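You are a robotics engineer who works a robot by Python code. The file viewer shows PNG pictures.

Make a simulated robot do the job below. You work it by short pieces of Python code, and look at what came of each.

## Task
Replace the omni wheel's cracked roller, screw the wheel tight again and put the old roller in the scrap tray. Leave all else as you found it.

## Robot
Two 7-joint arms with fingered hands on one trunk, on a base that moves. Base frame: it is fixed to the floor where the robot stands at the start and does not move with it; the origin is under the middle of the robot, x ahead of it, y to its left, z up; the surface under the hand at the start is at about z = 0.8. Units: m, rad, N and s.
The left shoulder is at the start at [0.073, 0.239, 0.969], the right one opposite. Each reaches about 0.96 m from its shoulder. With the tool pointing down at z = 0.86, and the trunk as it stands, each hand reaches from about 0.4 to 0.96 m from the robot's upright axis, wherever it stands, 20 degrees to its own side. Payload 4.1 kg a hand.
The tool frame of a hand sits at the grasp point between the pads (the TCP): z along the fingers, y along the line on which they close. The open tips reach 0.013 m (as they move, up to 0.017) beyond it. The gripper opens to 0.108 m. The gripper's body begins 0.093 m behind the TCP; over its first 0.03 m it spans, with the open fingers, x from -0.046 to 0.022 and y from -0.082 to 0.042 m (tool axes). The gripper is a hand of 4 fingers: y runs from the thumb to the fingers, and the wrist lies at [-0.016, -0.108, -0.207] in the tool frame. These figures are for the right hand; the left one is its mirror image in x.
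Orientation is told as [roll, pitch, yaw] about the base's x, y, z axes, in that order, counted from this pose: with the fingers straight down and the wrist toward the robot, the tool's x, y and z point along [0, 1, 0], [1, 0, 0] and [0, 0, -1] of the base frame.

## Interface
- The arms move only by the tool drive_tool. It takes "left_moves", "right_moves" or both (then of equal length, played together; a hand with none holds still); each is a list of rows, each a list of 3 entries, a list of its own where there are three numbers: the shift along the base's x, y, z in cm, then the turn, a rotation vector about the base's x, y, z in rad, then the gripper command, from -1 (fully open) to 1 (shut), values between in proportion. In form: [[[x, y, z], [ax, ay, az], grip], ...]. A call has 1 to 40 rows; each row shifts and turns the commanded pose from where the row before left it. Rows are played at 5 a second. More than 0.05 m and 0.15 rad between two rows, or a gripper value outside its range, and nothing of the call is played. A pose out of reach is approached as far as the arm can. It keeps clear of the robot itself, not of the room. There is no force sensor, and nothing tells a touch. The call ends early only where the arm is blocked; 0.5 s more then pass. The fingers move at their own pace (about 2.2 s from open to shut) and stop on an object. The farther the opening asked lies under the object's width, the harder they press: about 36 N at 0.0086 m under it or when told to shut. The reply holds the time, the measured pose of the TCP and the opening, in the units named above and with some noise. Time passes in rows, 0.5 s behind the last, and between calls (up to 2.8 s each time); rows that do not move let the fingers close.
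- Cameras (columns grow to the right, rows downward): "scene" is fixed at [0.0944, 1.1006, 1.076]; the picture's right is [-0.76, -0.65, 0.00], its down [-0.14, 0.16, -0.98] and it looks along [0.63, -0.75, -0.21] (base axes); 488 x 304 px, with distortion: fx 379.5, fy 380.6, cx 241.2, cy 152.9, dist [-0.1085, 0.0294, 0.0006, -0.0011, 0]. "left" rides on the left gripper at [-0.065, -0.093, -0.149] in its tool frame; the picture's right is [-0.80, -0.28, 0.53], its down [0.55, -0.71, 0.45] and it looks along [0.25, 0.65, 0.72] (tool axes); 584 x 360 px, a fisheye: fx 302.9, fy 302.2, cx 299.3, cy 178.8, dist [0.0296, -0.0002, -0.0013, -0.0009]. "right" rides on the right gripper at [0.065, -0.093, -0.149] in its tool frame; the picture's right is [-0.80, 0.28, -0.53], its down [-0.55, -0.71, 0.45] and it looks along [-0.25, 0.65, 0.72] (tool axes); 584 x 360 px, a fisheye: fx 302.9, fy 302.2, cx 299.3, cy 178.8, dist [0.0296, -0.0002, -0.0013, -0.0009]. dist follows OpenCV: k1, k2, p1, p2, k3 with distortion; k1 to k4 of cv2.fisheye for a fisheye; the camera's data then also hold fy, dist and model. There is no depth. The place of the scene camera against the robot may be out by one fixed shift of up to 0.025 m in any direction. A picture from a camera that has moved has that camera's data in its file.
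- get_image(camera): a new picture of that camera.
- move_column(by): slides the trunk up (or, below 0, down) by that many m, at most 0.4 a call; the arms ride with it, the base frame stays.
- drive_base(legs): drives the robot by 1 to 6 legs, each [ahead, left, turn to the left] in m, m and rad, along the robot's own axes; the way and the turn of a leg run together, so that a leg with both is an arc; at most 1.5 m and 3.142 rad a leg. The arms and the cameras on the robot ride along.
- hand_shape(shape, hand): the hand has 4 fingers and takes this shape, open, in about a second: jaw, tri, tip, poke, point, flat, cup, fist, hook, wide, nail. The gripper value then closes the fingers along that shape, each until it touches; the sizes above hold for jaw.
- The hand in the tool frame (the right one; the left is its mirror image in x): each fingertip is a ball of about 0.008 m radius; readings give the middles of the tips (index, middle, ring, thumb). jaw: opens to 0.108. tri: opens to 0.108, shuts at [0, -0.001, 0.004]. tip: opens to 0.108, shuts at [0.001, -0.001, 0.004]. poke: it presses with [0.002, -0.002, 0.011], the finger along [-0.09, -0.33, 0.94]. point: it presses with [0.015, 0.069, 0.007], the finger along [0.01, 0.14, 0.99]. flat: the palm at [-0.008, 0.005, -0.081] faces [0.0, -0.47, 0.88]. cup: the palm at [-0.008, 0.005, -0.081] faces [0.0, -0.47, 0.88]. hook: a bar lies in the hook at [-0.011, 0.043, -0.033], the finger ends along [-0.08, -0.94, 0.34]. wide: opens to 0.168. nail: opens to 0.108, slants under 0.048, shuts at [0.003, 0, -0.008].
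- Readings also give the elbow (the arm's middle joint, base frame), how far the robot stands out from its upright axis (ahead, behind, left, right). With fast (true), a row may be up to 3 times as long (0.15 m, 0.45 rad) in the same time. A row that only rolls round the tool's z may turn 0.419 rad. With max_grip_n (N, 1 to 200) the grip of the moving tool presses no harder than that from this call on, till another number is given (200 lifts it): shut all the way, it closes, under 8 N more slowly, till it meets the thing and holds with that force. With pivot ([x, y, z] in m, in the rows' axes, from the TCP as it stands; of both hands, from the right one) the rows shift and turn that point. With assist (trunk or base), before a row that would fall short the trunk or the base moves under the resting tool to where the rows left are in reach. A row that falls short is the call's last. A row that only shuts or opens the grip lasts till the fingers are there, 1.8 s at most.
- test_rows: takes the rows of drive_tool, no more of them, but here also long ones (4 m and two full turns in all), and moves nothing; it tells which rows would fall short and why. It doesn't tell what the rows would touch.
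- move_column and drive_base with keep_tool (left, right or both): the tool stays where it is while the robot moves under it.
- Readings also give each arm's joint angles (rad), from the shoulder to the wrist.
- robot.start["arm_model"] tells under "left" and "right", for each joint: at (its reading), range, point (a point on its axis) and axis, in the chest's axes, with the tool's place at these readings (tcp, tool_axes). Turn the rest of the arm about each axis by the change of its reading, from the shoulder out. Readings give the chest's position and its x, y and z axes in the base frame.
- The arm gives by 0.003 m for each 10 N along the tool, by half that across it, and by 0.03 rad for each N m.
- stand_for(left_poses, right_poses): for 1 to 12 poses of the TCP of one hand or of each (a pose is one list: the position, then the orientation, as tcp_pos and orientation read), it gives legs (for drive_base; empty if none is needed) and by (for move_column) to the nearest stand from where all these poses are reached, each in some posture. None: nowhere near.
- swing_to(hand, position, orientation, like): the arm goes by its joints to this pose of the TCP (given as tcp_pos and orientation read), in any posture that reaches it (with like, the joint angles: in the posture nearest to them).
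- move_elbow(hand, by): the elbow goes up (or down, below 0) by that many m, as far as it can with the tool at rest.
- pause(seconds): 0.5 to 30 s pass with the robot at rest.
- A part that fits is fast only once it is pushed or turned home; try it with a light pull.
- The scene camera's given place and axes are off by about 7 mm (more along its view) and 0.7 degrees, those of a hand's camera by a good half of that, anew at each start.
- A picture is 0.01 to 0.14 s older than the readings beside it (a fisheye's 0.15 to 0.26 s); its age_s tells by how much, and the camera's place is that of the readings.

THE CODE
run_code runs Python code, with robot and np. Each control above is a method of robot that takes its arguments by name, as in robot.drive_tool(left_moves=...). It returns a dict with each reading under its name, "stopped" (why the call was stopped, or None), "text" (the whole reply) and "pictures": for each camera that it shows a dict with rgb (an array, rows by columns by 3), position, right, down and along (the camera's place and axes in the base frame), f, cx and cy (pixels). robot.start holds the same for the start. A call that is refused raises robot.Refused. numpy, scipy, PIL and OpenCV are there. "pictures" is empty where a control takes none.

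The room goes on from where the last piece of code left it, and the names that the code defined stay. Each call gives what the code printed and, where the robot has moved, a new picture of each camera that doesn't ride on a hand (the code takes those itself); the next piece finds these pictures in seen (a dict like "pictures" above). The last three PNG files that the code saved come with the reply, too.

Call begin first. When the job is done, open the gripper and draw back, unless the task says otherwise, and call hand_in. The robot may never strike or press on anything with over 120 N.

Request:
begin()

```text
The code runs in /workdir/runs/start0.
time: 0.0
left_tcp_pos: [0.4566, 0.4966, 0.9926]
left_orientation: [-0.003, 0.002, 0.0]
left_opening: 0.1075
left_shape: jaw
left_fingertips: [[-0.0089, 0.0608, 0.0038], [0.0106, 0.0617, 0.0037], [0.0284, 0.062, 0.0], [0.0065, -0.0608, 0.0022]]
left_joint angles: [0.136, 1.524, 0.632, 2.182, 1.583, -1.7, 0.618]
left_elbow: [0.1133, 0.6208, 0.9744]
right_tcp_pos: [0.6198, 0.1141, 1.0638]
right_orientation: [-0.003, 0.003, 0.002]
right_opening: 0.1077
right_shape: jaw
right_fingertips: [[0.0089, 0.0607, 0.0034], [-0.0092, 0.062, 0.0038], [-0.0291, 0.0623, 0.0003], [-0.0073, -0.0616, 0.0032]]
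right_joint angles: [2.073, 0.496, -1.22, 1.161, -1.707, 1.6, -2.033]
right_elbow: [0.4173, -0.2161, 1.197]
trunk travel left (down, up): [-0.475, 0.465]
robot x, y, heading: [-0.0009, -0.0021, 0.003]
stands out: [0.702, 0.289, 0.697, 0.305]
chest position: [0.0042, 0.002, 0.9686]
chest axes: [[1.0, 0.0, -0.0034], [0.0, 1.0, -0.0024], [0.0034, 0.0024, 1.0]]
at 0 s; pictures: scene
```

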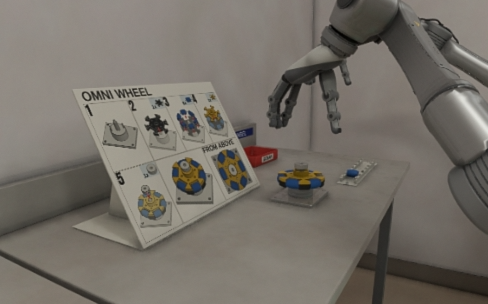

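```python
from PIL import Image
import cv2, json
print(robot.start.keys())
print(robot.start['arm_model'])
def save(p,name,scale=2):
    im=Image.fromarray(p['rgb'] if isinstance(p,dict) else p)
    im=im.resize((int(im.width*scale),int(im.height*scale)),Image.LANCZOS); im.save(name)
P={}
for c in ['scene','left','right']:
    r=robot.get_image(c)
    p=r['pictures'][c]; P[c]=p
    print(c,{k:v for k,v in p.items() if k!='rgb'})
    save(p,c+'.png',2.5 if c=='scene' else 2)
print(r.keys())
```

```text
dict_keys(['stopped', 'text', 'time', 'left_tcp_pos', 'left_orientation', 'left_opening', 'left_shape', 'left_fingertips', 'left_joint angles', 'left_elbow', 'right_tcp_pos', 'right_orientation', 'right_opening', 'right_shape', 'right_fingertips', 'right_joint angles', 'right_elbow', 'trunk travel left (down, up)', 'robot x, y, heading', 'stands out', 'chest position', 'chest axes', 'pictures', 'arm_model'])
{'left': {'at': [0.13579, 1.52402, 0.63146, 2.18253, 1.58284, -1.6996, 0.6182], 'range': [[-1.15192, 2.96706], [-0.40143, 2.56563], [-2.56563, 2.56563], [0.03491, 2.51327], [-2.86234, 2.86234], [-2.00713, 2.00713], [-3.00197, 3.00197]], 'point': [[0.0667, 0.1634, 0.0009], [0.0697, 0.2369, 0.0013], [0.075, 0.3515, -0.0034], [0.1101, 0.6189, 0.0073], [0.184, 0.5836, 0.0811], [0.3409, 0.5071, 0.2366], [0.3742, 0.5073, 0.1929]], 'axis': [[0.001, -0.9546, -0.2978], [0.9904, -0.0403, 0.1325], [-0.0461, -0.9981, 0.0413], [0.6901, -0.0617, -0.7211], [-0.5648, 0.5771, -0.5899], [-0.4608, -0.8135, -0.3546], [-0.6064, -0.0031, 0.7952]], 'slides': [False, False, False, False, False, False, False], 'tcp': [0.4503, 0.4917, 0.0302], 'tool_axes': [[-0.0001, 1.0, 0.0039], [1.0, 0.0, 0.0057], [0.0057, 0.0039, -1.0]]}, 'right': {'at': [2.07363, 0.4962, -1.21999, 1.16064, -1.70711, 1.60064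, -2.03383], 'range': [[-1.15192, 2.96706], [-0.40143, 2.56563], [-2.56563, 2.56563], [0.03491, 2.51327], [-2.86234, 2.86234], [-2.00713, 2.00713], [-3.00197, 3.00197]], 'point': [[0.0667, -0.168, 0.0001], [0.0857, -0.2321, 0.0308], [0.1842, -0.2376, 0.0896], [0.4139, -0.219, 0.2301], [0.4743, -0.1385, 0.2751], [0.5036, 0.0912, 0.3067], [0.5369, 0.0914, 0.2629]], 'axis': [[-0.001, -0.956, 0.2933], [0.4848, -0.2569, -0.836], [0.8576, -0.0478, 0.512], [-0.5142, -0.0904, 0.8529], [0.3368, 0.8932, 0.2978], [-0.7115, 0.4486, -0.5408], [0.6064, 0.003, -0.7952]], 'slides': [False, False, False, False, False, False, False], 'tcp': [0.613, 0.1082, 0.1004], 'tool_axes': [[-0.0001, 1.0, 0.0038], [1.0, 0.0, 0.0057], [0.0057, 0.0038, -1.0]]}}
Traceback (most recent call last):
  File "code1", line 11, in <module>
    r=robot.get_image(c)
TypeError: Robot.__getattr__.<locals>.call() takes 0 positional arguments but 1 was given
at 0 s; pictures: none, as the robot has not moved
```

```python
P={}
for c in ['scene','left','right']:
    r=robot.get_image(camera=c)
    p=r['pictures'][c]; P[c]=p
    print(c,{k:v for k,v in p.items() if k!='rgb'})
    save(p,c+'.png',2.5 if c=='scene' else 2)
print(r.keys())
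```

```text
scene {'position': array([0.0944, 1.1006, 1.076 ]), 'right': array([-0.7638, -0.6454,  0.    ]), 'down': array([-0.1356,  0.1604, -0.9777]), 'along': array([ 0.631 , -0.7468, -0.21  ]), 'f': 379.5, 'cx': 241.2, 'cy': 152.9, 'fy': 380.6, 'dist': array([-0.1085,  0.0294,  0.0006, -0.0011,  0.    ]), 'model': 'radial', 'age_s': 0.085}
left {'position': array([0.3649, 0.4297, 1.1422]), 'right': array([-0.2832, -0.7994, -0.53  ]), 'down': array([-0.7062,  0.5476, -0.4488]), 'along': array([ 0.649 ,  0.2472, -0.7195]), 'f': 302.9, 'cx': 299.3, 'cy': 178.8, 'fy': 302.2, 'dist': array([ 0.0296, -0.0002, -0.0013, -0.0009]), 'model': 'fisheye', 'age_s': 0.218}
right {'position': array([0.527 , 0.1789, 1.2138]), 'right': array([ 0.2837, -0.7977,  0.5321]), 'down': array([-0.7066, -0.549 , -0.4463]), 'along': array([ 0.6482, -0.2494, -0.7195]), 'f': 302.9, 'cx': 299.3, 'cy': 178.8, 'fy': 302.2, 'dist': array([ 0.0296, -0.0002, -0.0013, -0.0009]), 'model': 'fisheye', 'age_s': 0.191}
dict_keys(['stopped', 'text', 'taken', 'pictures'])
at 0 s; pictures: scene.png, left.png, right.png
```

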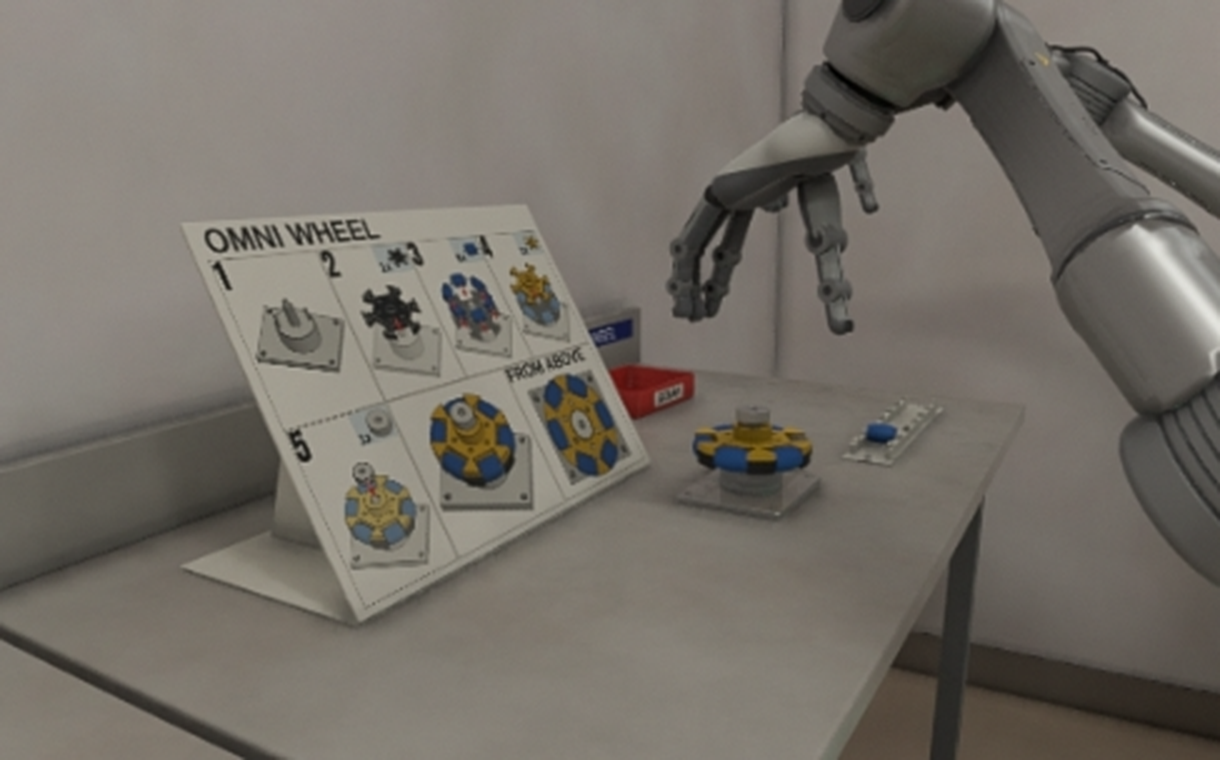

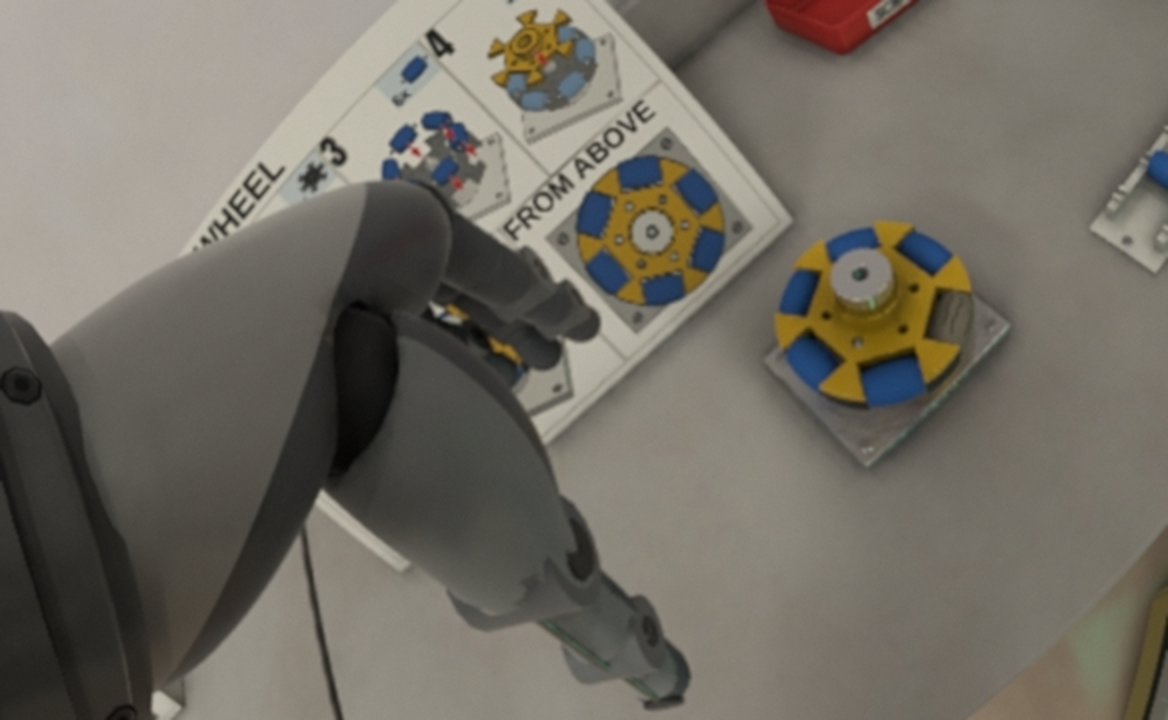

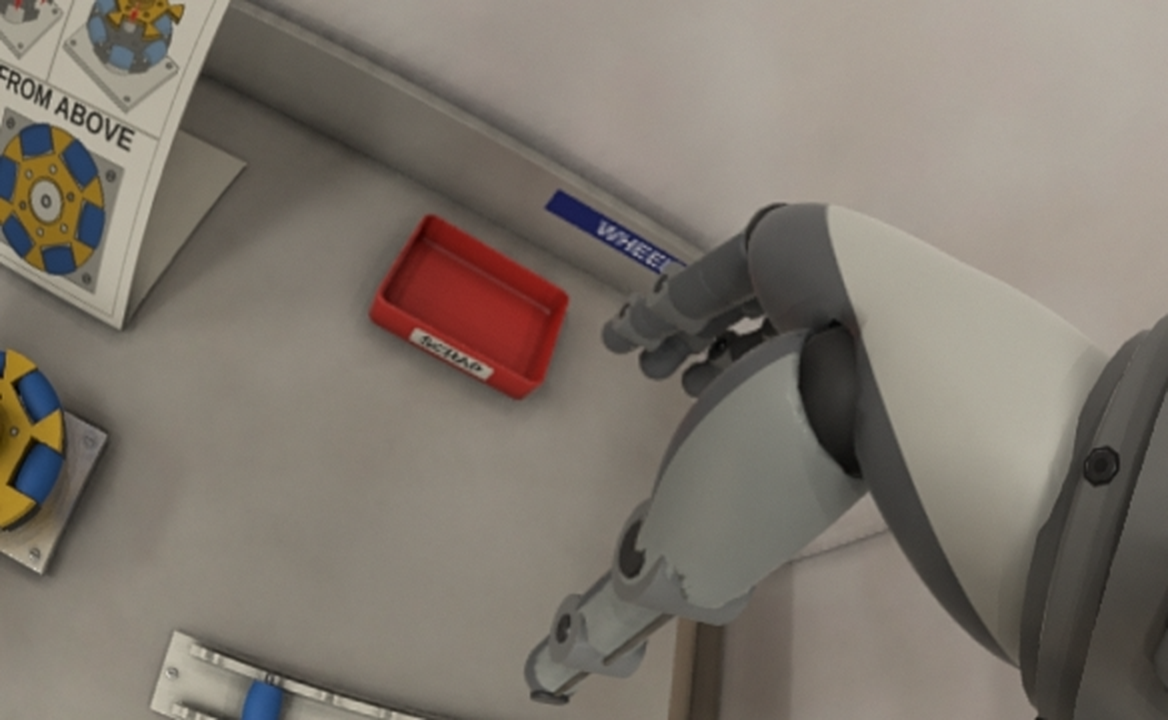

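```python
from scipy.spatial.transform import Rotation as Rot
np.set_printoptions(precision=4,suppress=True)
R0=np.array([[0,1,0],[1,0,0],[0,0,-1.]]).T
def o2R(o): return Rot.from_euler('xyz',o).as_matrix()@R0
def R2o(R): return Rot.from_matrix(R@R0.T).as_euler('xyz')
def Kof(p): return np.array([[p['f'],0,p['cx']],[0,p['fy'],p['cy']],[0,0,1.]])
def Rc(p): return np.array([p['right'],p['down'],p['along']]).T
def ray(p,uv):
    uv=np.array(uv,float).reshape(-1,1,2)
    if p['model']=='fisheye': n=cv2.fisheye.undistortPoints(uv,Kof(p),np.array(p['dist'],float))
    else: n=cv2.undistortPoints(uv,Kof(p),np.array(p['dist'],float))
    n=n.reshape(-1,2); d=np.c_[n,np.ones(len(n))]@Rc(p).T
    d/=np.linalg.norm(d,axis=1)[:,None]
    return d if len(d)>1 else d[0]
def proj(p,X):
    X=np.array(X,float).reshape(-1,3); c=(X-p['position'])@Rc(p)
    if p['model']=='fisheye':
        r=np.hypot(c[:,0],c[:,1]); th=np.arctan2(r,c[:,2]); k=p['dist']
        td=th*(1+k[0]*th**2+k[1]*th**4+k[2]*th**6+k[3]*th**8)
        s=td/np.maximum(r,1e-12)
        uv=np.c_[p['f']*c[:,0]*s+p['cx'],p['fy']*c[:,1]*s+p['cy']]
    else:
        uv=cv2.projectPoints(c,np.zeros(3),np.zeros(3),Kof(p),np.array(p['dist'],float))[0].reshape(-1,2)
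    return uv if len(uv)>1 else uv[0]
def onz(p,uv,z):
    d=ray(p,uv); 
    if d.ndim==1: return p['position']+d*(z-p['position'][2])/d[2]
    return p['position']+d*((z-p['position'][2])/d[:,2])[:,None]
def tri(obs):
    A=np.zeros((3,3));b=np.zeros(3)
    for p,uv in obs:
        d=ray(p,uv);M=np.eye(3)-np.outer(d,d);A+=M;b+=M@p['position']
    X=np.linalg.solve(A,b)
    return X,[np.round(proj(p,X)-np.array(uv),1) for p,uv in obs]
def crop(p,name,box,s=6):
    im=Image.fromarray(p['rgb']).crop(box); im=im.resize((im.width*s,im.height*s),Image.BICUBIC); im.save(name)
print('nut',tri([(P['scene'],(752/2.5,409/2.5)),(P['left'],(860/2,274/2))]))
print('base corner near left',tri([(P['scene'],(779/2.5,514/2.5)),(P['left'],(868/2,462/2))]))
print('base corner',tri([(P['right'],(44/2,573/2)),(P['left'],(1010/2,326/2)),(P['scene'],(821/2.5,480/2.5))]))
print('board corner',tri([(P['right'],(123/2,329/2)),(P['left'],(792/2,219/2)),(P['scene'],(651/2.5,465/2.5))]))
print('spare',tri([(P['right'],(262/2,705/2)),(P['scene'],(880/2.5,432/2.5))]))
print('tray',onz(P['right'],[(372/2,315/2),(430/2,215/2),(570/2,295/2),(530/2,385/2)],0.83))
print('board',onz(P['scene'],[(357/2.5,622/2.5),(651/2.5,465/2.5)],0.8))
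crop(P['left'],'a.png',(360,90,530,250),6)
crop(P['scene'],'b.png',(60,70,280,260),5)
```

```text
nut (array([0.5429, 0.3672, 0.8726]), [array([-3. , -1.8]), array([6.1, 4.4])])
base corner near left (array([0.4827, 0.4162, 0.7968]), [array([-3.2, -1.3]), array([5. , 3.8])])
base corner (array([0.5017, 0.3046, 0.7989]), [array([2.7, 4.2]), array([0.9, 6.4]), array([-3.3, -2.5])])
board corner (array([0.6649, 0.365 , 0.8003]), [array([1. , 3.5]), array([3.9, 5.7]), array([-3.9, -3.9])])
spare (array([0.5065, 0.1513, 0.8078]), [array([-0. ,  3.5]), array([-1.6, -0. ])])
tray [[0.7797 0.2232 0.83  ]
 [0.8985 0.2377 0.83  ]
 [0.9162 0.094  0.83  ]
 [0.8069 0.0908 0.83  ]]
board [[0.573  0.7785 0.8   ]
 [0.6373 0.3847 0.8   ]]
at 0 s; pictures: a.png, b.png
```

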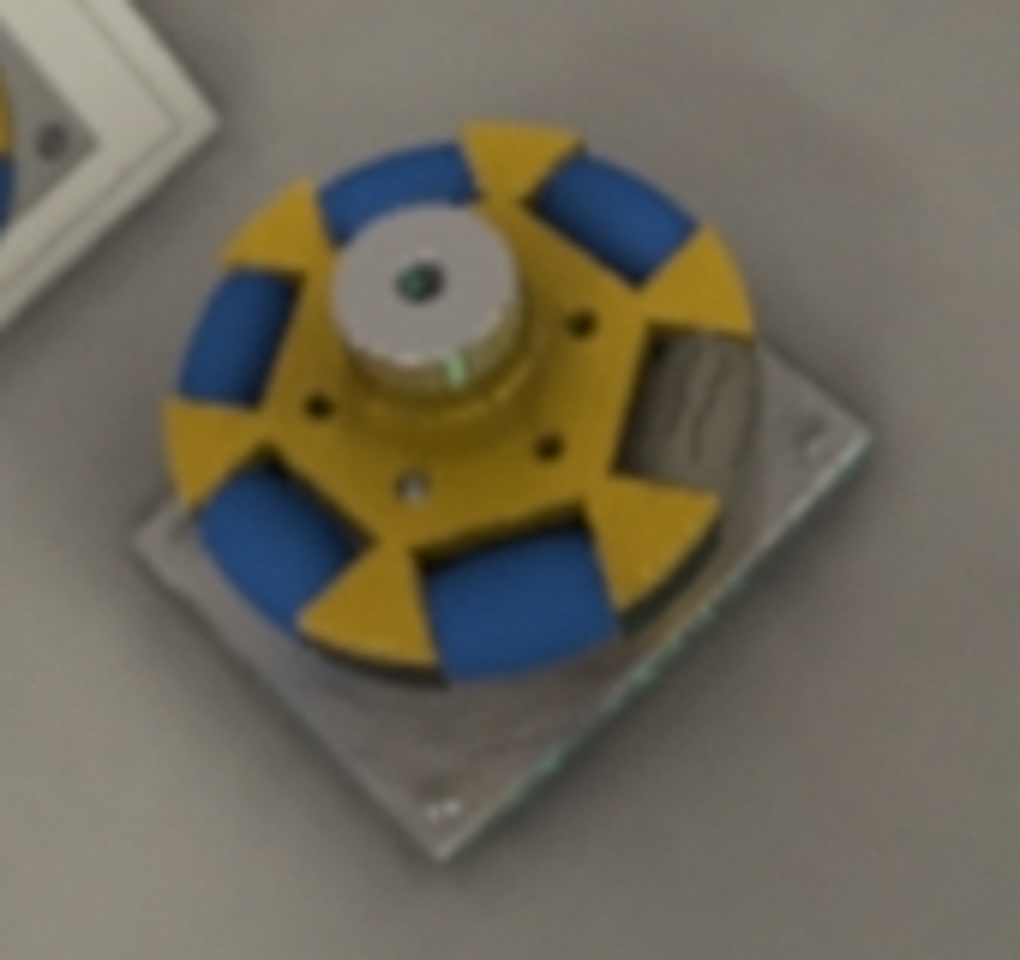

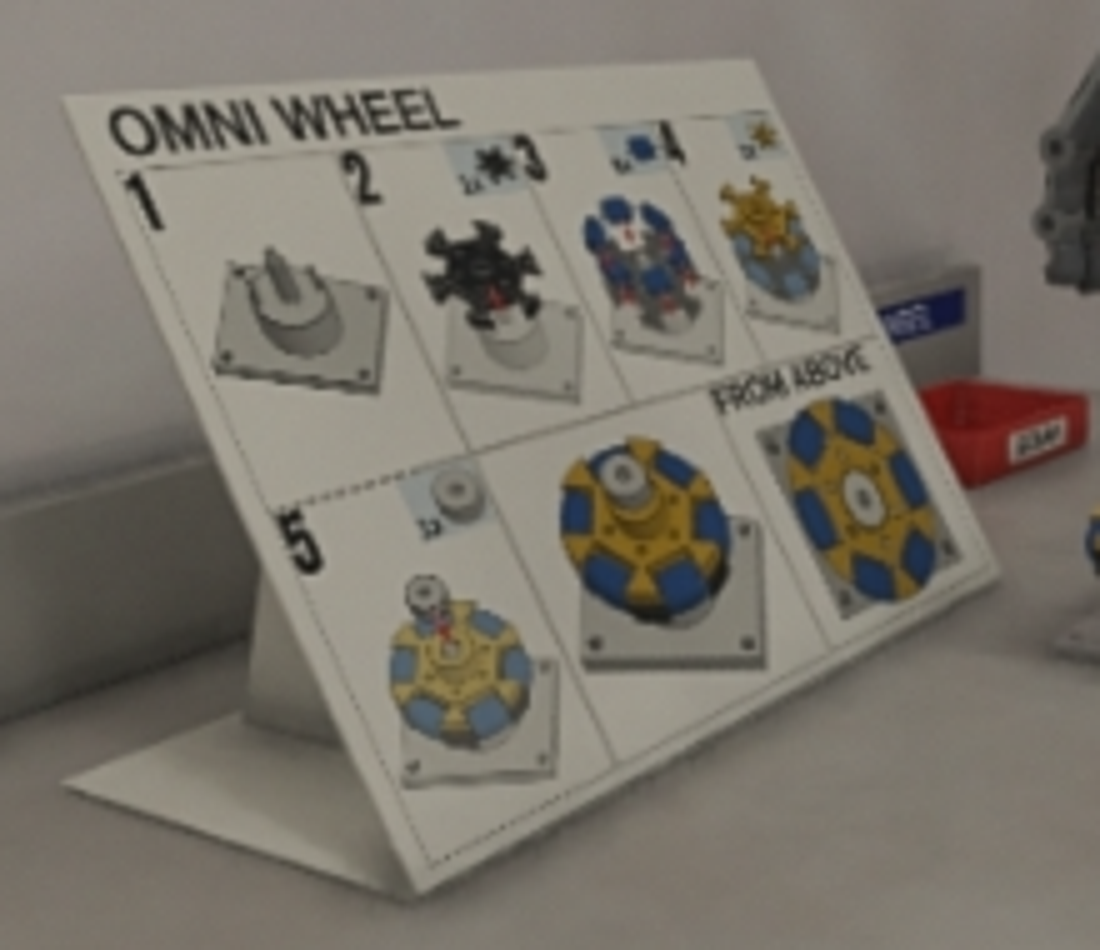

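```python
S={'last':robot.start}
G={'left':-1.0,'right':-1.0}
def upd(r):
    if 'left_tcp_pos' in r: S['last']=r
    if r.get('stopped'): print('STOPPED:',r['stopped'])
    return r
def pose(h):
    r=S['last']; return np.array(r[h+'_tcp_pos'],float),o2R(r[h+'_orientation'])
def st(h):
    r=S['last']; print(h,'t',r['time'],'pos',r[h+'_tcp_pos'],'ori',r[h+'_orientation'],'open',r[h+'_opening'],'q',np.round(r[h+'_joint angles'],2).tolist())
def mkrows(dp,dr,g,step=0.03,astep=0.12,n=None):
    dp=np.array(dp,float);dr=np.array(dr,float)
    if n is None: n=max(1,int(np.ceil(max(np.linalg.norm(dp)/step,np.linalg.norm(dr)/astep))))
    return [[(dp/n*100).tolist(),(dr/n).tolist(),float(g)] for _ in range(n)]
def drive(h,rows,**kw):
    r=None
    for i in range(0,len(rows),40):
        r=upd(robot.drive_tool(**{h+'_moves':rows[i:i+40]},**kw))
        G[h]=rows[i:i+40][-1][2]
        if r.get('stopped'): break
    return r
def rowsto(h,p=None,R=None,g=None,step=0.03,astep=0.12):
    p0,Rr=pose(h)
    dp=np.zeros(3) if p is None else np.array(p)-p0
    dr=np.zeros(3) if R is None else Rot.from_matrix(R@Rr.T).as_rotvec()
    return mkrows(dp,dr,G[h] if g is None else g,step,astep)
def goto(h,p=None,R=None,g=None,step=0.03,astep=0.12,**kw):
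    r=drive(h,rowsto(h,p,R,g,step,astep),**kw); st(h); return r
def test(h,p=None,R=None):
    r=robot.test_rows(**{h+'_moves':rowsto(h,p,R)}); print(r['text']); return r
LOG=[]
def pic(c,name=None,scale=2):
    p=robot.get_image(camera=c)['pictures'][c]
    p['st']=S['last']; p['cam']=c; LOG.append(p)
    if name: save(p,name,scale)
    return p
test('left',[0.43,0.66,1.08],o2R([0,-0.35,0]))
```

```text
every row is in reach
left fingertips at the last pose, as now bent (base frame): [[0.488, 0.65, 1.099], [0.489, 0.669, 1.099], [0.487, 0.687, 1.103], [0.373, 0.666, 1.058]]
at 0 s; pictures: scene
```

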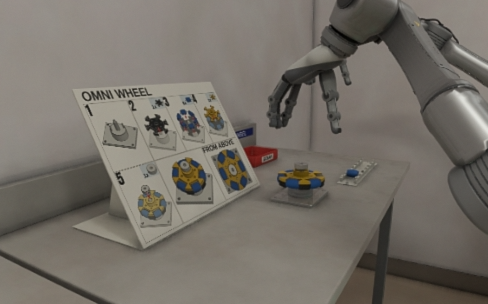

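```python
goto('left',[0.50,0.70,1.07],o2R([0,-0.25,0]))
robot.pause(seconds=0.5)
p=pic('left','left.png',2.5)
```

```text
left t 2.4 pos [0.4984, 0.7013, 1.0711] ori [0.003, -0.251, -0.001] open 0.1075 q [0.27, 1.56, 0.62, 1.52, 1.51, -1.55, 0.0]
at 3 s; pictures: scene, left.png
```

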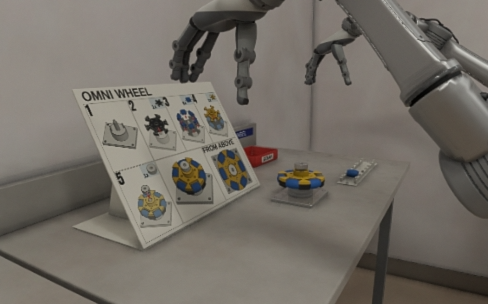

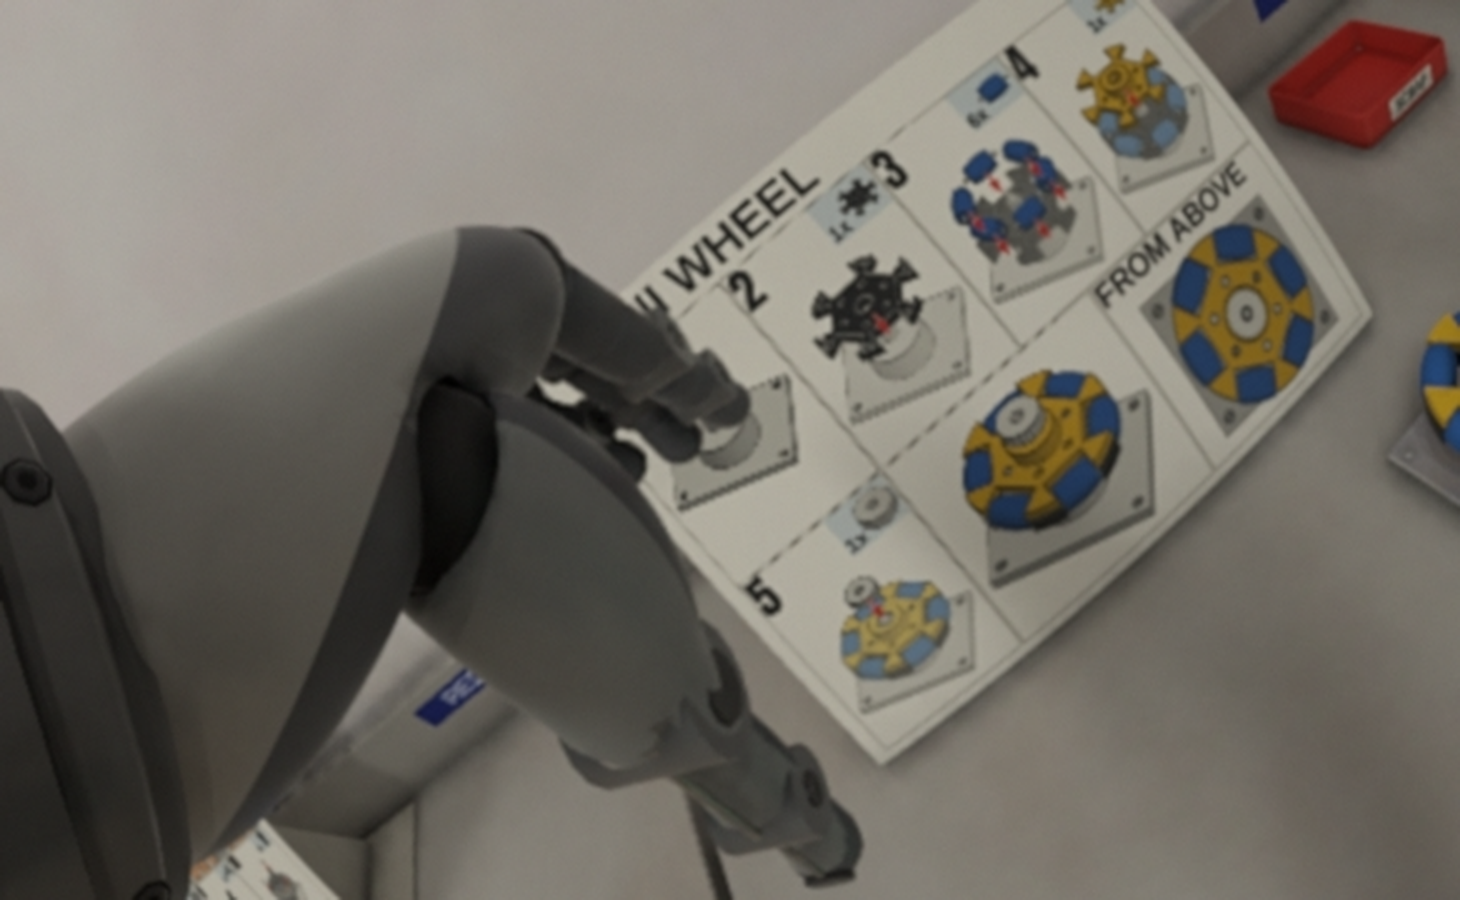

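```python
import time
goto('left',[0.47,0.56,1.0],o2R([0,-0.15,0]))
robot.pause(seconds=0.5)
p=pic('left','left.png',2.5)
goto('right',[0.50,0.06,0.93],o2R([0,0.25,0]))
robot.pause(seconds=0.5)
p=pic('right','right.png',2.5)
```

```text
left t 5.1 pos [0.4716, 0.5563, 1.001] ori [0.0, -0.153, -0.003] open 0.1075 q [0.12, 1.4, 0.73, 2.09, 1.45, -1.67, 0.43]
right t 8.1 pos [0.4983, 0.0583, 0.9312] ori [0.001, 0.245, -0.001] open 0.1077 q [1.87, 0.64, -1.22, 1.69, -1.58, 1.62, -1.69]
at 9 s; pictures: scene, left.png, right.png
```

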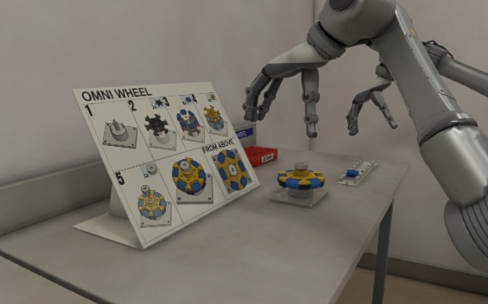

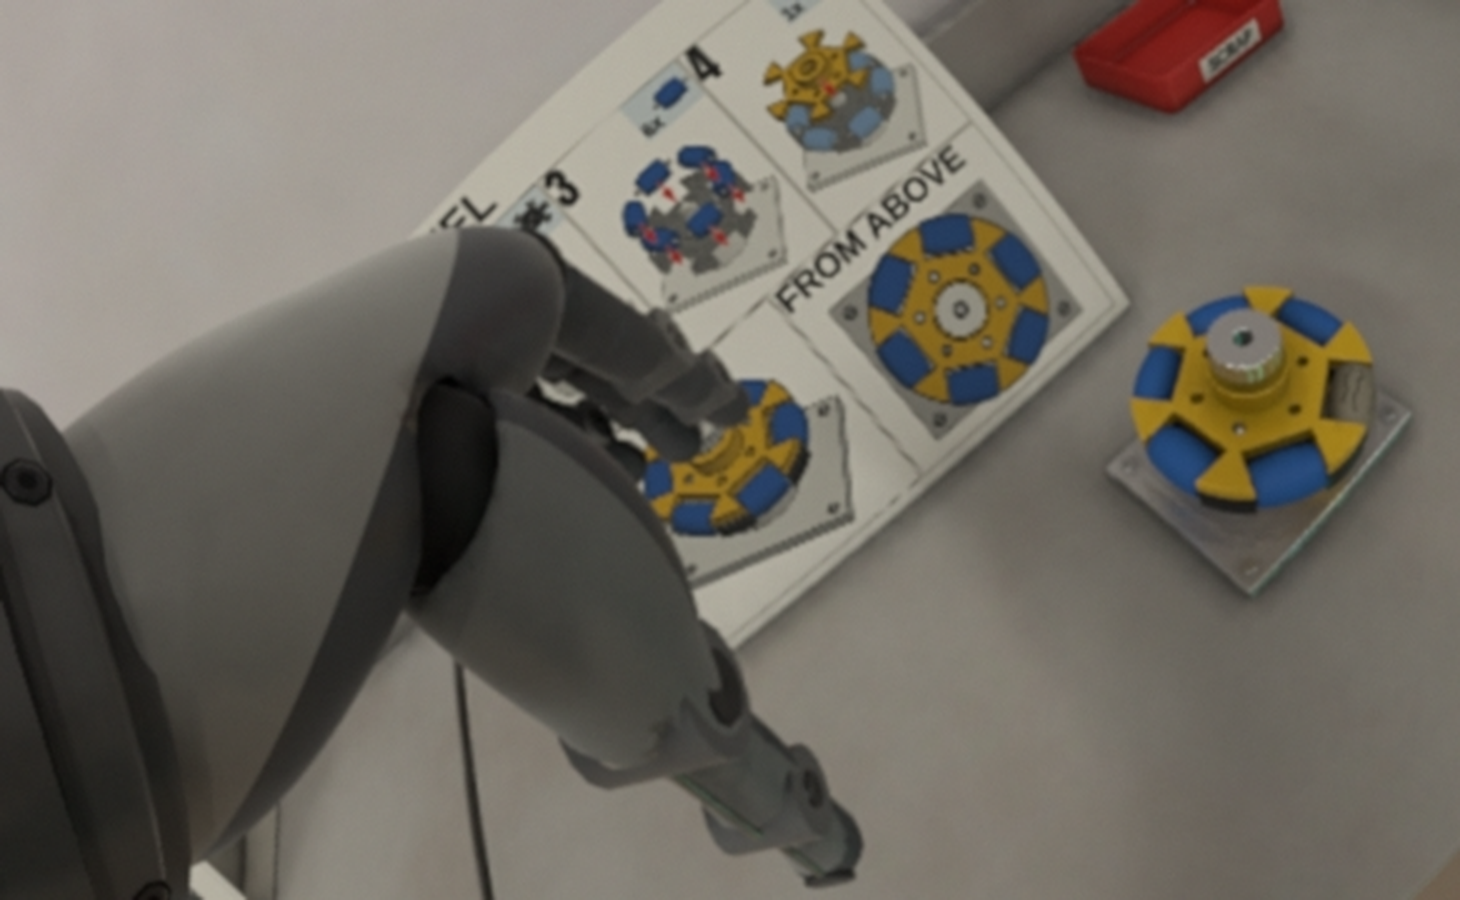

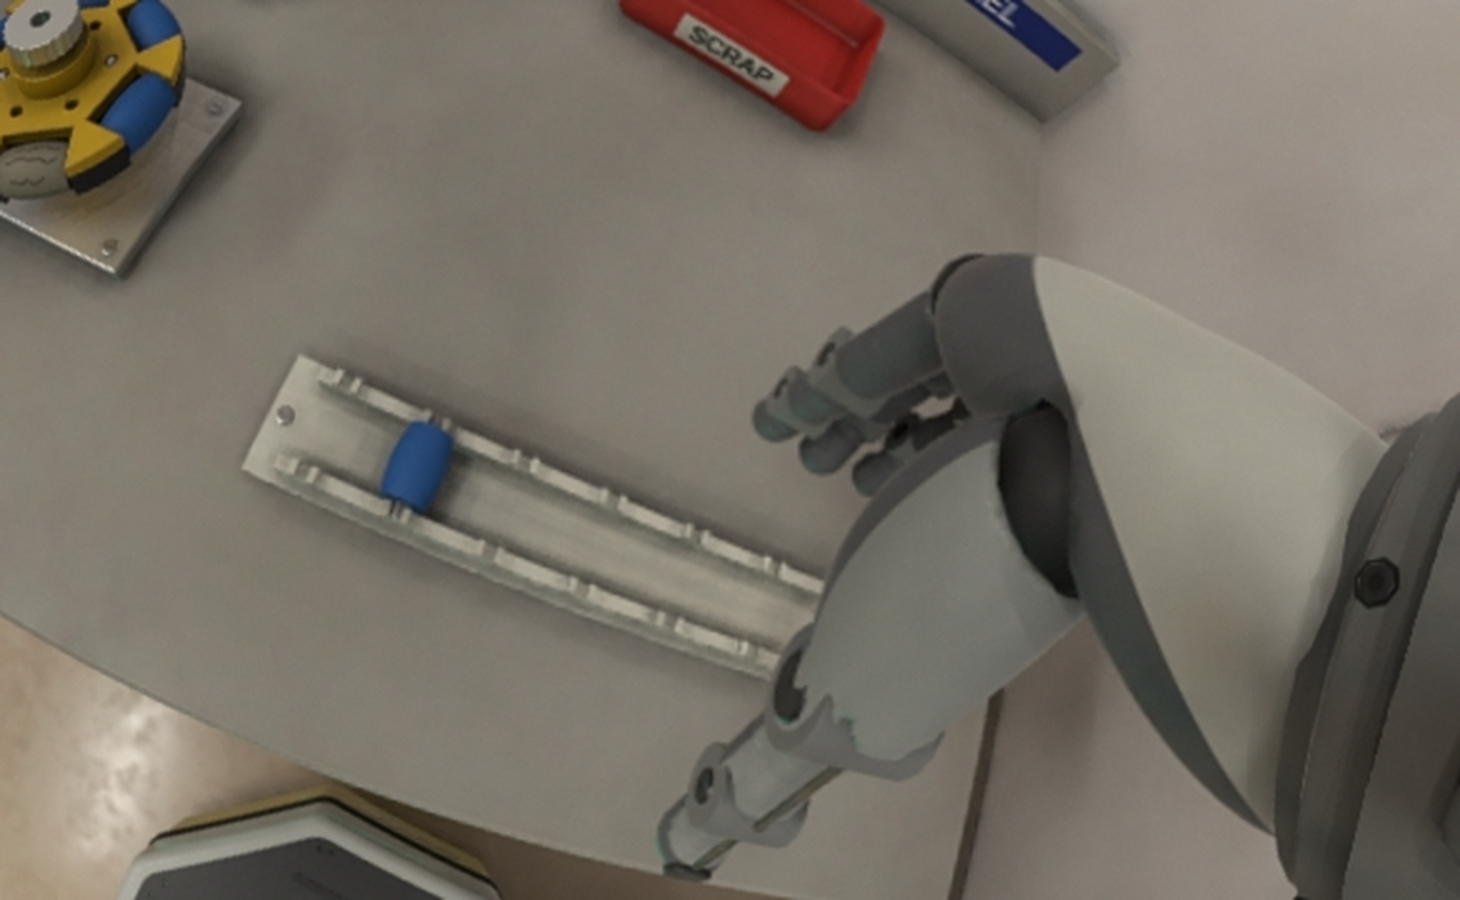

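```python
for i in range(6):
    r=upd(robot.pause(seconds=0.5))
    print(r['left_tcp_pos'],r['left_orientation'],r['right_tcp_pos'],r['right_orientation'],r['chest position'],r['robot x, y, heading'])
for i in range(4):
    p=robot.get_image(camera='left')['pictures']['left']; print(p['position'],p['along'],p['right'])
print(r['text'])
```

```text
[0.4717, 0.5564, 1.0009] [-0.001, -0.153, -0.003] [0.4984, 0.0583, 0.9312] [0.001, 0.245, -0.001] [0.0041, 0.0018, 0.9686] [-0.0009, -0.0021, 0.003]
[0.4717, 0.5564, 1.0009] [-0.001, -0.153, -0.003] [0.4984, 0.0583, 0.9312] [0.001, 0.245, -0.001] [0.0041, 0.0018, 0.9686] [-0.0009, -0.0021, 0.003]
[0.4717, 0.5564, 1.0009] [-0.001, -0.153, -0.003] [0.4984, 0.0583, 0.9312] [0.001, 0.245, -0.001] [0.0041, 0.0018, 0.9686] [-0.0009, -0.0021, 0.003]
[0.4717, 0.5564, 1.0009] [-0.001, -0.153, -0.003] [0.4984, 0.0583, 0.9312] [0.001, 0.245, -0.001] [0.0041, 0.0018, 0.9686] [-0.0009, -0.0021, 0.003]
[0.4717, 0.5564, 1.0009] [-0.001, -0.153, -0.003] [0.4984, 0.0583, 0.9312] [0.001, 0.245, -0.001] [0.0041, 0.0018, 0.9686] [-0.0009, -0.0021, 0.003]
[0.4717, 0.5564, 1.0009] [-0.001, -0.153, -0.003] [0.4984, 0.0583, 0.9312] [0.001, 0.245, -0.001] [0.0041, 0.0018, 0.9686] [-0.0009, -0.0021, 0.003]
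[0.3576 0.4918 1.1349] [ 0.7513  0.2464 -0.6122] [-0.2009 -0.7982 -0.5679]
[0.3576 0.4918 1.1349] [ 0.7513  0.2464 -0.6122] [-0.2009 -0.7982 -0.5679]
[0.3576 0.4918 1.1349] [ 0.7513  0.2464 -0.6122] [-0.2009 -0.7982 -0.5679]
[0.3576 0.4918 1.1349] [ 0.7513  0.2464 -0.6122] [-0.2009 -0.7982 -0.5679]
time: 11.7
left_tcp_pos: [0.4717, 0.5564, 1.0009]
left_orientation: [-0.001, -0.153, -0.003]
left_opening: 0.1075
left_shape: jaw
left_fingertips: [[-0.0089, 0.0608, 0.0038], [0.0106, 0.0617, 0.0037], [0.0284, 0.062, 0.0], [0.0065, -0.0608, 0.0022]]
left_joint angles: [0.115, 1.4, 0.728, 2.091, 1.449, -1.67, 0.426]
left_elbow: [0.1132, 0.6202, 0.9292]
right_tcp_pos: [0.4984, 0.0583, 0.9312]
right_orientation: [0.001, 0.245, -0.001]
right_opening: 0.1077
right_shape: jaw
right_fingertips: [[0.0089, 0.0607, 0.0034], [-0.0092, 0.062, 0.0038], [-0.0291, 0.0623, 0.0003], [-0.0073, -0.0616, 0.0032]]
right_joint angles: [1.871, 0.642, -1.216, 1.691, -1.581, 1.627, -1.688]
right_elbow: [0.4402, -0.2896, 1.1391]
trunk travel left (down, up): [-0.475, 0.465]
robot x, y, heading: [-0.0009, -0.0021, 0.003]
stands out: [0.588, 0.289, 0.694, 0.348]
chest position: [0.0041, 0.0018, 0.9686]
chest axes: [[1.0, 0.0, -0.0033], [0.0, 1.0, -0.0022], [0.0033, 0.0022, 1.0]]
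at 12 s; pictures: scene
```

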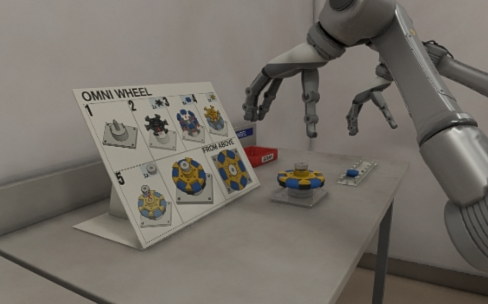

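```python
CAMT={}
for h in ['left','right']:
    p=pic(h); t,R=pose(h)
    CAMT[h]=(R.T@(p['position']-t),R.T@Rc(p)); print(h,CAMT[h])
def viewpose(h,X,o,uv,d):
    R=o2R(o); c,Rcam=CAMT[h]
    q=dict(P[h]); Rw=R@Rcam; q['right'],q['down'],q['along']=Rw.T
    cam=np.array(X)-d*ray(q,uv)
    return cam-R@c,R
W=np.array([0.543,0.365,0.86])
def yawtest(h,pos,y0,y1):
    rows=rowsto(h,pos,o2R([0,0,y0]),step=0.05,astep=0.15)
    p0,Rr=pose(h)
    rows=mkrows(np.array(pos)-p0,Rot.from_matrix(o2R([0,0,y0])@Rr.T).as_rotvec(),-1,n=5)
    n=int(round(abs(y1-y0)/0.1))
    rows+=mkrows([0,0,0],[0,0,y1-y0],-1,n=n)
    print(h,y0,y1,robot.test_rows(**{h+'_moves':rows})['text'])
yawtest('left',[0.543,0.365,0.87],0,3.0)
yawtest('left',[0.543,0.365,0.87],0,-3.0)
yawtest('right',[0.543,0.365,0.87],0.5,3.0)
yawtest('right',[0.543,0.365,0.87],0.5,-2.0)
```

```text
left (array([-0.0651, -0.0922, -0.1497]), array([[-0.7983,  0.5483,  0.2494],
       [-0.2827, -0.7067,  0.6485],
       [ 0.5318,  0.4472,  0.7192]]))
right (array([ 0.0664, -0.0925, -0.1495]), array([[-0.7986, -0.5468, -0.2515],
       [ 0.2798, -0.7072,  0.6493],
       [-0.5329,  0.4482,  0.7178]]))
left 0 3.0 left hand would fall short: row 30, 31, 32, 33, 34, 35 (row 30: joint 3, 7 at its end (1 is at the shoulder); short by 0.002 m and 0.052 rad; another posture of the arm reaches the last pose; with assist the robot looks for a place from which the rows are in reach)
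left fingertips at the last pose, as now bent (base frame): [[0.483, 0.383, 0.865], [0.48, 0.364, 0.866], [0.477, 0.346, 0.87], [0.602, 0.35, 0.868]]
left 0 -3.0 every row is in reach
left fingertips at the last pose, as now bent (base frame): [[0.481, 0.366, 0.865], [0.482, 0.347, 0.866], [0.485, 0.329, 0.87], [0.604, 0.367, 0.868]]
right 0.5 3.0 right hand would fall short: row 12, 13, 14, 15, 16, 17, 18, 19, 20, 21, 22, 23, 24, 25, 26, 27, 28, 29, 30 (row 12: joint 7 at its end (1 is at the shoulder); short by 0.0 m and 0.087 rad; no clear posture reaches the last pose from here; it does with the base 0.141 m ahead and 0.141 to the left; with assist the robot looks for a place from which the rows are in reach)
right fingertips at the last pose, as now bent (base frame): [[0.482, 0.364, 0.866], [0.484, 0.383, 0.866], [0.486, 0.401, 0.87], [0.605, 0.363, 0.868]]
right 0.5 -2.0 right hand would fall short: row 10, 11, 12, 13, 14, 15, 16, 17, 18, 19, 20, 21, 22, 23, 24, 25, 26, 27, 28, 29, 30 (row 10: the arm would meet the robot's body; short by 0.0 m and 0.14 rad; no clear posture reaches the last pose from here; it does with the base 0.141 m ahead and 0.141 to the left and the trunk moved by 0.15; with assist the robot looks for a place from which the rows are in reach)
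right fingertips at the last pose, as now bent (base frame): [[0.526, 0.306, 0.866], [0.509, 0.313, 0.866], [0.492, 0.32, 0.87], [0.563, 0.423, 0.868]]
at 12 s; pictures: scene
```

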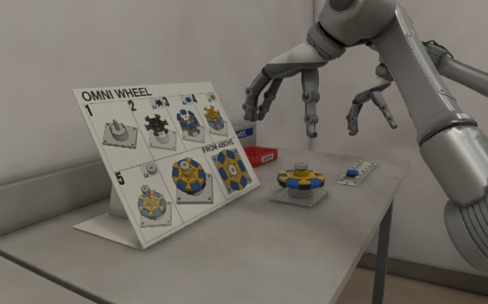

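```python
VL=[([0,0,0],(400,150),0.27),([0,0.3,-0.6],(400,160),0.26),([0,0.35,-1.2],(380,120),0.27),([0,0,-1.1],(450,230),0.25),
    ([0,0.2,0.5],(330,90),0.30),([0,0,0.9],(420,180),0.26),([0.3,0.45,0.3],(450,200),0.22),([-0.3,-0.1,0],(480,120),0.24)]
for o,uv,d in VL:
    t,R=viewpose('left',W,o,uv,d)
    tips=np.array(S['last']['left_fingertips'])@R.T+t
    print(o,t,tips[:,2].min(),tips[:,0].max())
```

```text
[0, 0, 0] [0.4774 0.4505 0.9284] 0.9246273155444619 0.5393835870775696
[0, 0.3, -0.6] [0.5612 0.4495 0.9378] 0.915991991485677 0.6261100184436291
[0, 0.35, -1.2] [0.5983 0.4594 0.9364] 0.9117852780184639 0.6459174086670695
[0, 0, -1.1] [0.6231 0.3909 0.9468] 0.9430139204916163 0.6765334285346083
[0, 0.2, 0.5] [0.3921 0.3567 0.9212] 0.9053649741146979 0.44801127499763177
[0, 0, 0.9] [0.4552 0.391  0.9366] 0.9328054406988712 0.49995053692476954
[0.3, 0.45, 0.3] [0.5589 0.4461 0.9256] 0.8935357525649261 0.6107746472158472
[-0.3, -0.1, 0] [0.5159 0.5169 0.8541] 0.844071520377731 0.5784364441352409
at 12 s; pictures: none, as the robot has not moved
```

```python
pl1=LOG[0]; pl2=LOG[1]
print('bl',tri([(P['scene'],(357/2.5,622/2.5)),(pl1,(884/2.5,764/2.5))]))
print('br',tri([(pl2,(1130/2.5,301/2.5)),(pl1,(1371/2.5,316/2.5)),(P['left'],(792/2,219/2))]))
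print('FROM F',tri([(pl2,(780/2.5,305/2.5)),(pl1,(1098/2.5,298/2.5)),(P['left'],(506/2,233/2))]))
print('4',tri([(pl2,(706/2.5,67/2.5)),(pl1,(1022/2.5,66/2.5)),(P['left'],(439/2,45/2))]))
A=tri([(pl2,(1130/2.5,301/2.5)),(pl1,(1371/2.5,316/2.5)),(P['left'],(792/2,219/2))])[0]
B=onz(pl1,(884/2.5,764/2.5),A[2]); C=tri([(pl2,(706/2.5,67/2.5)),(pl1,(1022/2.5,66/2.5)),(P['left'],(439/2,45/2))])[0]
n=np.cross(B-A,C-A); n/=np.linalg.norm(n); print(A,B,C,n)
for uv in [(182/2.5,223/2.5),(526/2.5,205/2.5)]:
    d=ray(P['scene'],uv); s=(A-P['scene']['position'])@n/(d@n); print(P['scene']['position']+s*d)
```

```text
bl (array([0.5891, 0.7756, 0.7987]), [array([-4.3, -2.8]), array([4.8, 2.8])])
br (array([0.6681, 0.3661, 0.8096]), [array([ 0.2, -0. ]), array([-0.4, -0.9]), array([0.3, 1. ])])
FROM F (array([0.7006, 0.5333, 0.9247]), [array([ 0.4, -1.3]), array([-0.3,  0.2]), array([-0.1,  1. ])])
4 (array([0.7719, 0.4893, 1.0324]), [array([-0.3, -0.9]), array([-0.1,  0.2]), array([0.3, 0.7])])
[0.6681 0.3661 0.8096] [0.5911 0.7774 0.8096] [0.7719 0.4893 1.0324] [ 0.8577  0.1606 -0.4884]
[0.7238 0.798  1.0494]
[0.8004 0.3891 1.0495]
at 12 s; pictures: none, as the robot has not moved
```

```python
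BA,BN=A.copy(),n.copy()
def handpts(h,t,R):
    s=-1 if h=='left' else 1
    pts=[[s*x,y,z] for x in(-0.051,0.025) for y in(-0.07,0.078) for z in(-0.14,0.012)]
    return np.array(pts)@R.T+t
def clear(h,t,R):
    q=handpts(h,t,R); return (-(q-BA)@BN).min().round(3), q[:,2].min().round(3)
VL[-1]=([-0.15,0.1,0],(480,120),0.28)
CAL={'left':[],'right':[]}
for o,uv,d in VL:
    t,R=viewpose('left',W,o,uv,d); print(clear('left',t,R))
for o,uv,d in VL:
    t,R=viewpose('left',W,o,uv,d)
    if clear('left',t,R)[0]<0.02: continue
    r=goto('left',t,R)
    if r['stopped']: break
    upd(robot.pause(seconds=0.6))
    CAL['left'].append(pic('left'))
def sheet(ps,name,cols=3,s=1):
    ims=[cv2.resize(p['rgb'] if isinstance(p,dict) else p,None,fx=s,fy=s,interpolation=cv2.INTER_CUBIC) for p in ps]
    while len(ims)%cols: ims.append(np.zeros_like(ims[0]))
    Image.fromarray(np.vstack([np.hstack(ims[i:i+cols]) for i in range(0,len(ims),cols)])).save(name)
sheet(CAL['left'],'a.png')
```

```text
(np.float64(0.127), np.float64(0.916))
(np.float64(0.049), np.float64(0.903))
(np.float64(0.033), np.float64(0.898))
(np.float64(0.034), np.float64(0.935))
(np.float64(0.211), np.float64(0.894))
(np.float64(0.169), np.float64(0.925))
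(np.float64(0.057), np.float64(0.875))
(np.float64(0.082), np.float64(0.886))
left t 13.1 pos [0.4766, 0.4518, 0.9289] ori [0.002, 0.004, 0.006] open 0.1075 q [0.14, 1.5, 0.44, 2.33, 1.45, -1.58, 0.76]
left t 15.3 pos [0.5612, 0.4484, 0.936] ori [0.0, 0.303, -0.603] open 0.1075 q [0.92, 1.38, -0.3, 1.83, 1.69, -1.77, 0.06]
left t 17.3 pos [0.5989, 0.4593, 0.9366] ori [-0.007, 0.34, -1.208] open 0.1075 q [1.19, 1.34, -0.61, 1.56, 1.85, -1.82, -0.61]
left t 18.8 pos [0.6226, 0.3912, 0.9477] ori [-0.003, 0.011, -1.096] open 0.1077 q [1.09, 1.34, -0.47, 1.63, 1.95, -1.54, -0.46]
left t 23.3 pos [0.4077, 0.3587, 0.924] ori [-0.002, 0.191, 0.393] open 0.1077 q [-0.26, 1.92, 0.74, 2.54, 1.7, -1.48, 1.48]
left t 25.7 pos [0.4548, 0.3907, 0.9351] ori [-0.001, -0.004, 0.898] open 0.1077 q [-0.81, 2.08, 1.16, 2.46, 1.48, -1.68, 2.0]
left t 28.4 pos [0.5594, 0.448, 0.9257] ori [0.297, 0.455, 0.301] open 0.1077 q [-0.9, 2.4, 1.0, 1.74, 1.82, -1.43, 0.77]
left t 30.4 pos [0.5017, 0.533, 0.9143] ori [-0.145, 0.093, 0.001] open 0.1077 q [-0.76, 1.81, 0.97, 1.94, 1.79, -1.11, 0.44]
at 31 s; pictures: scene, a.png
```

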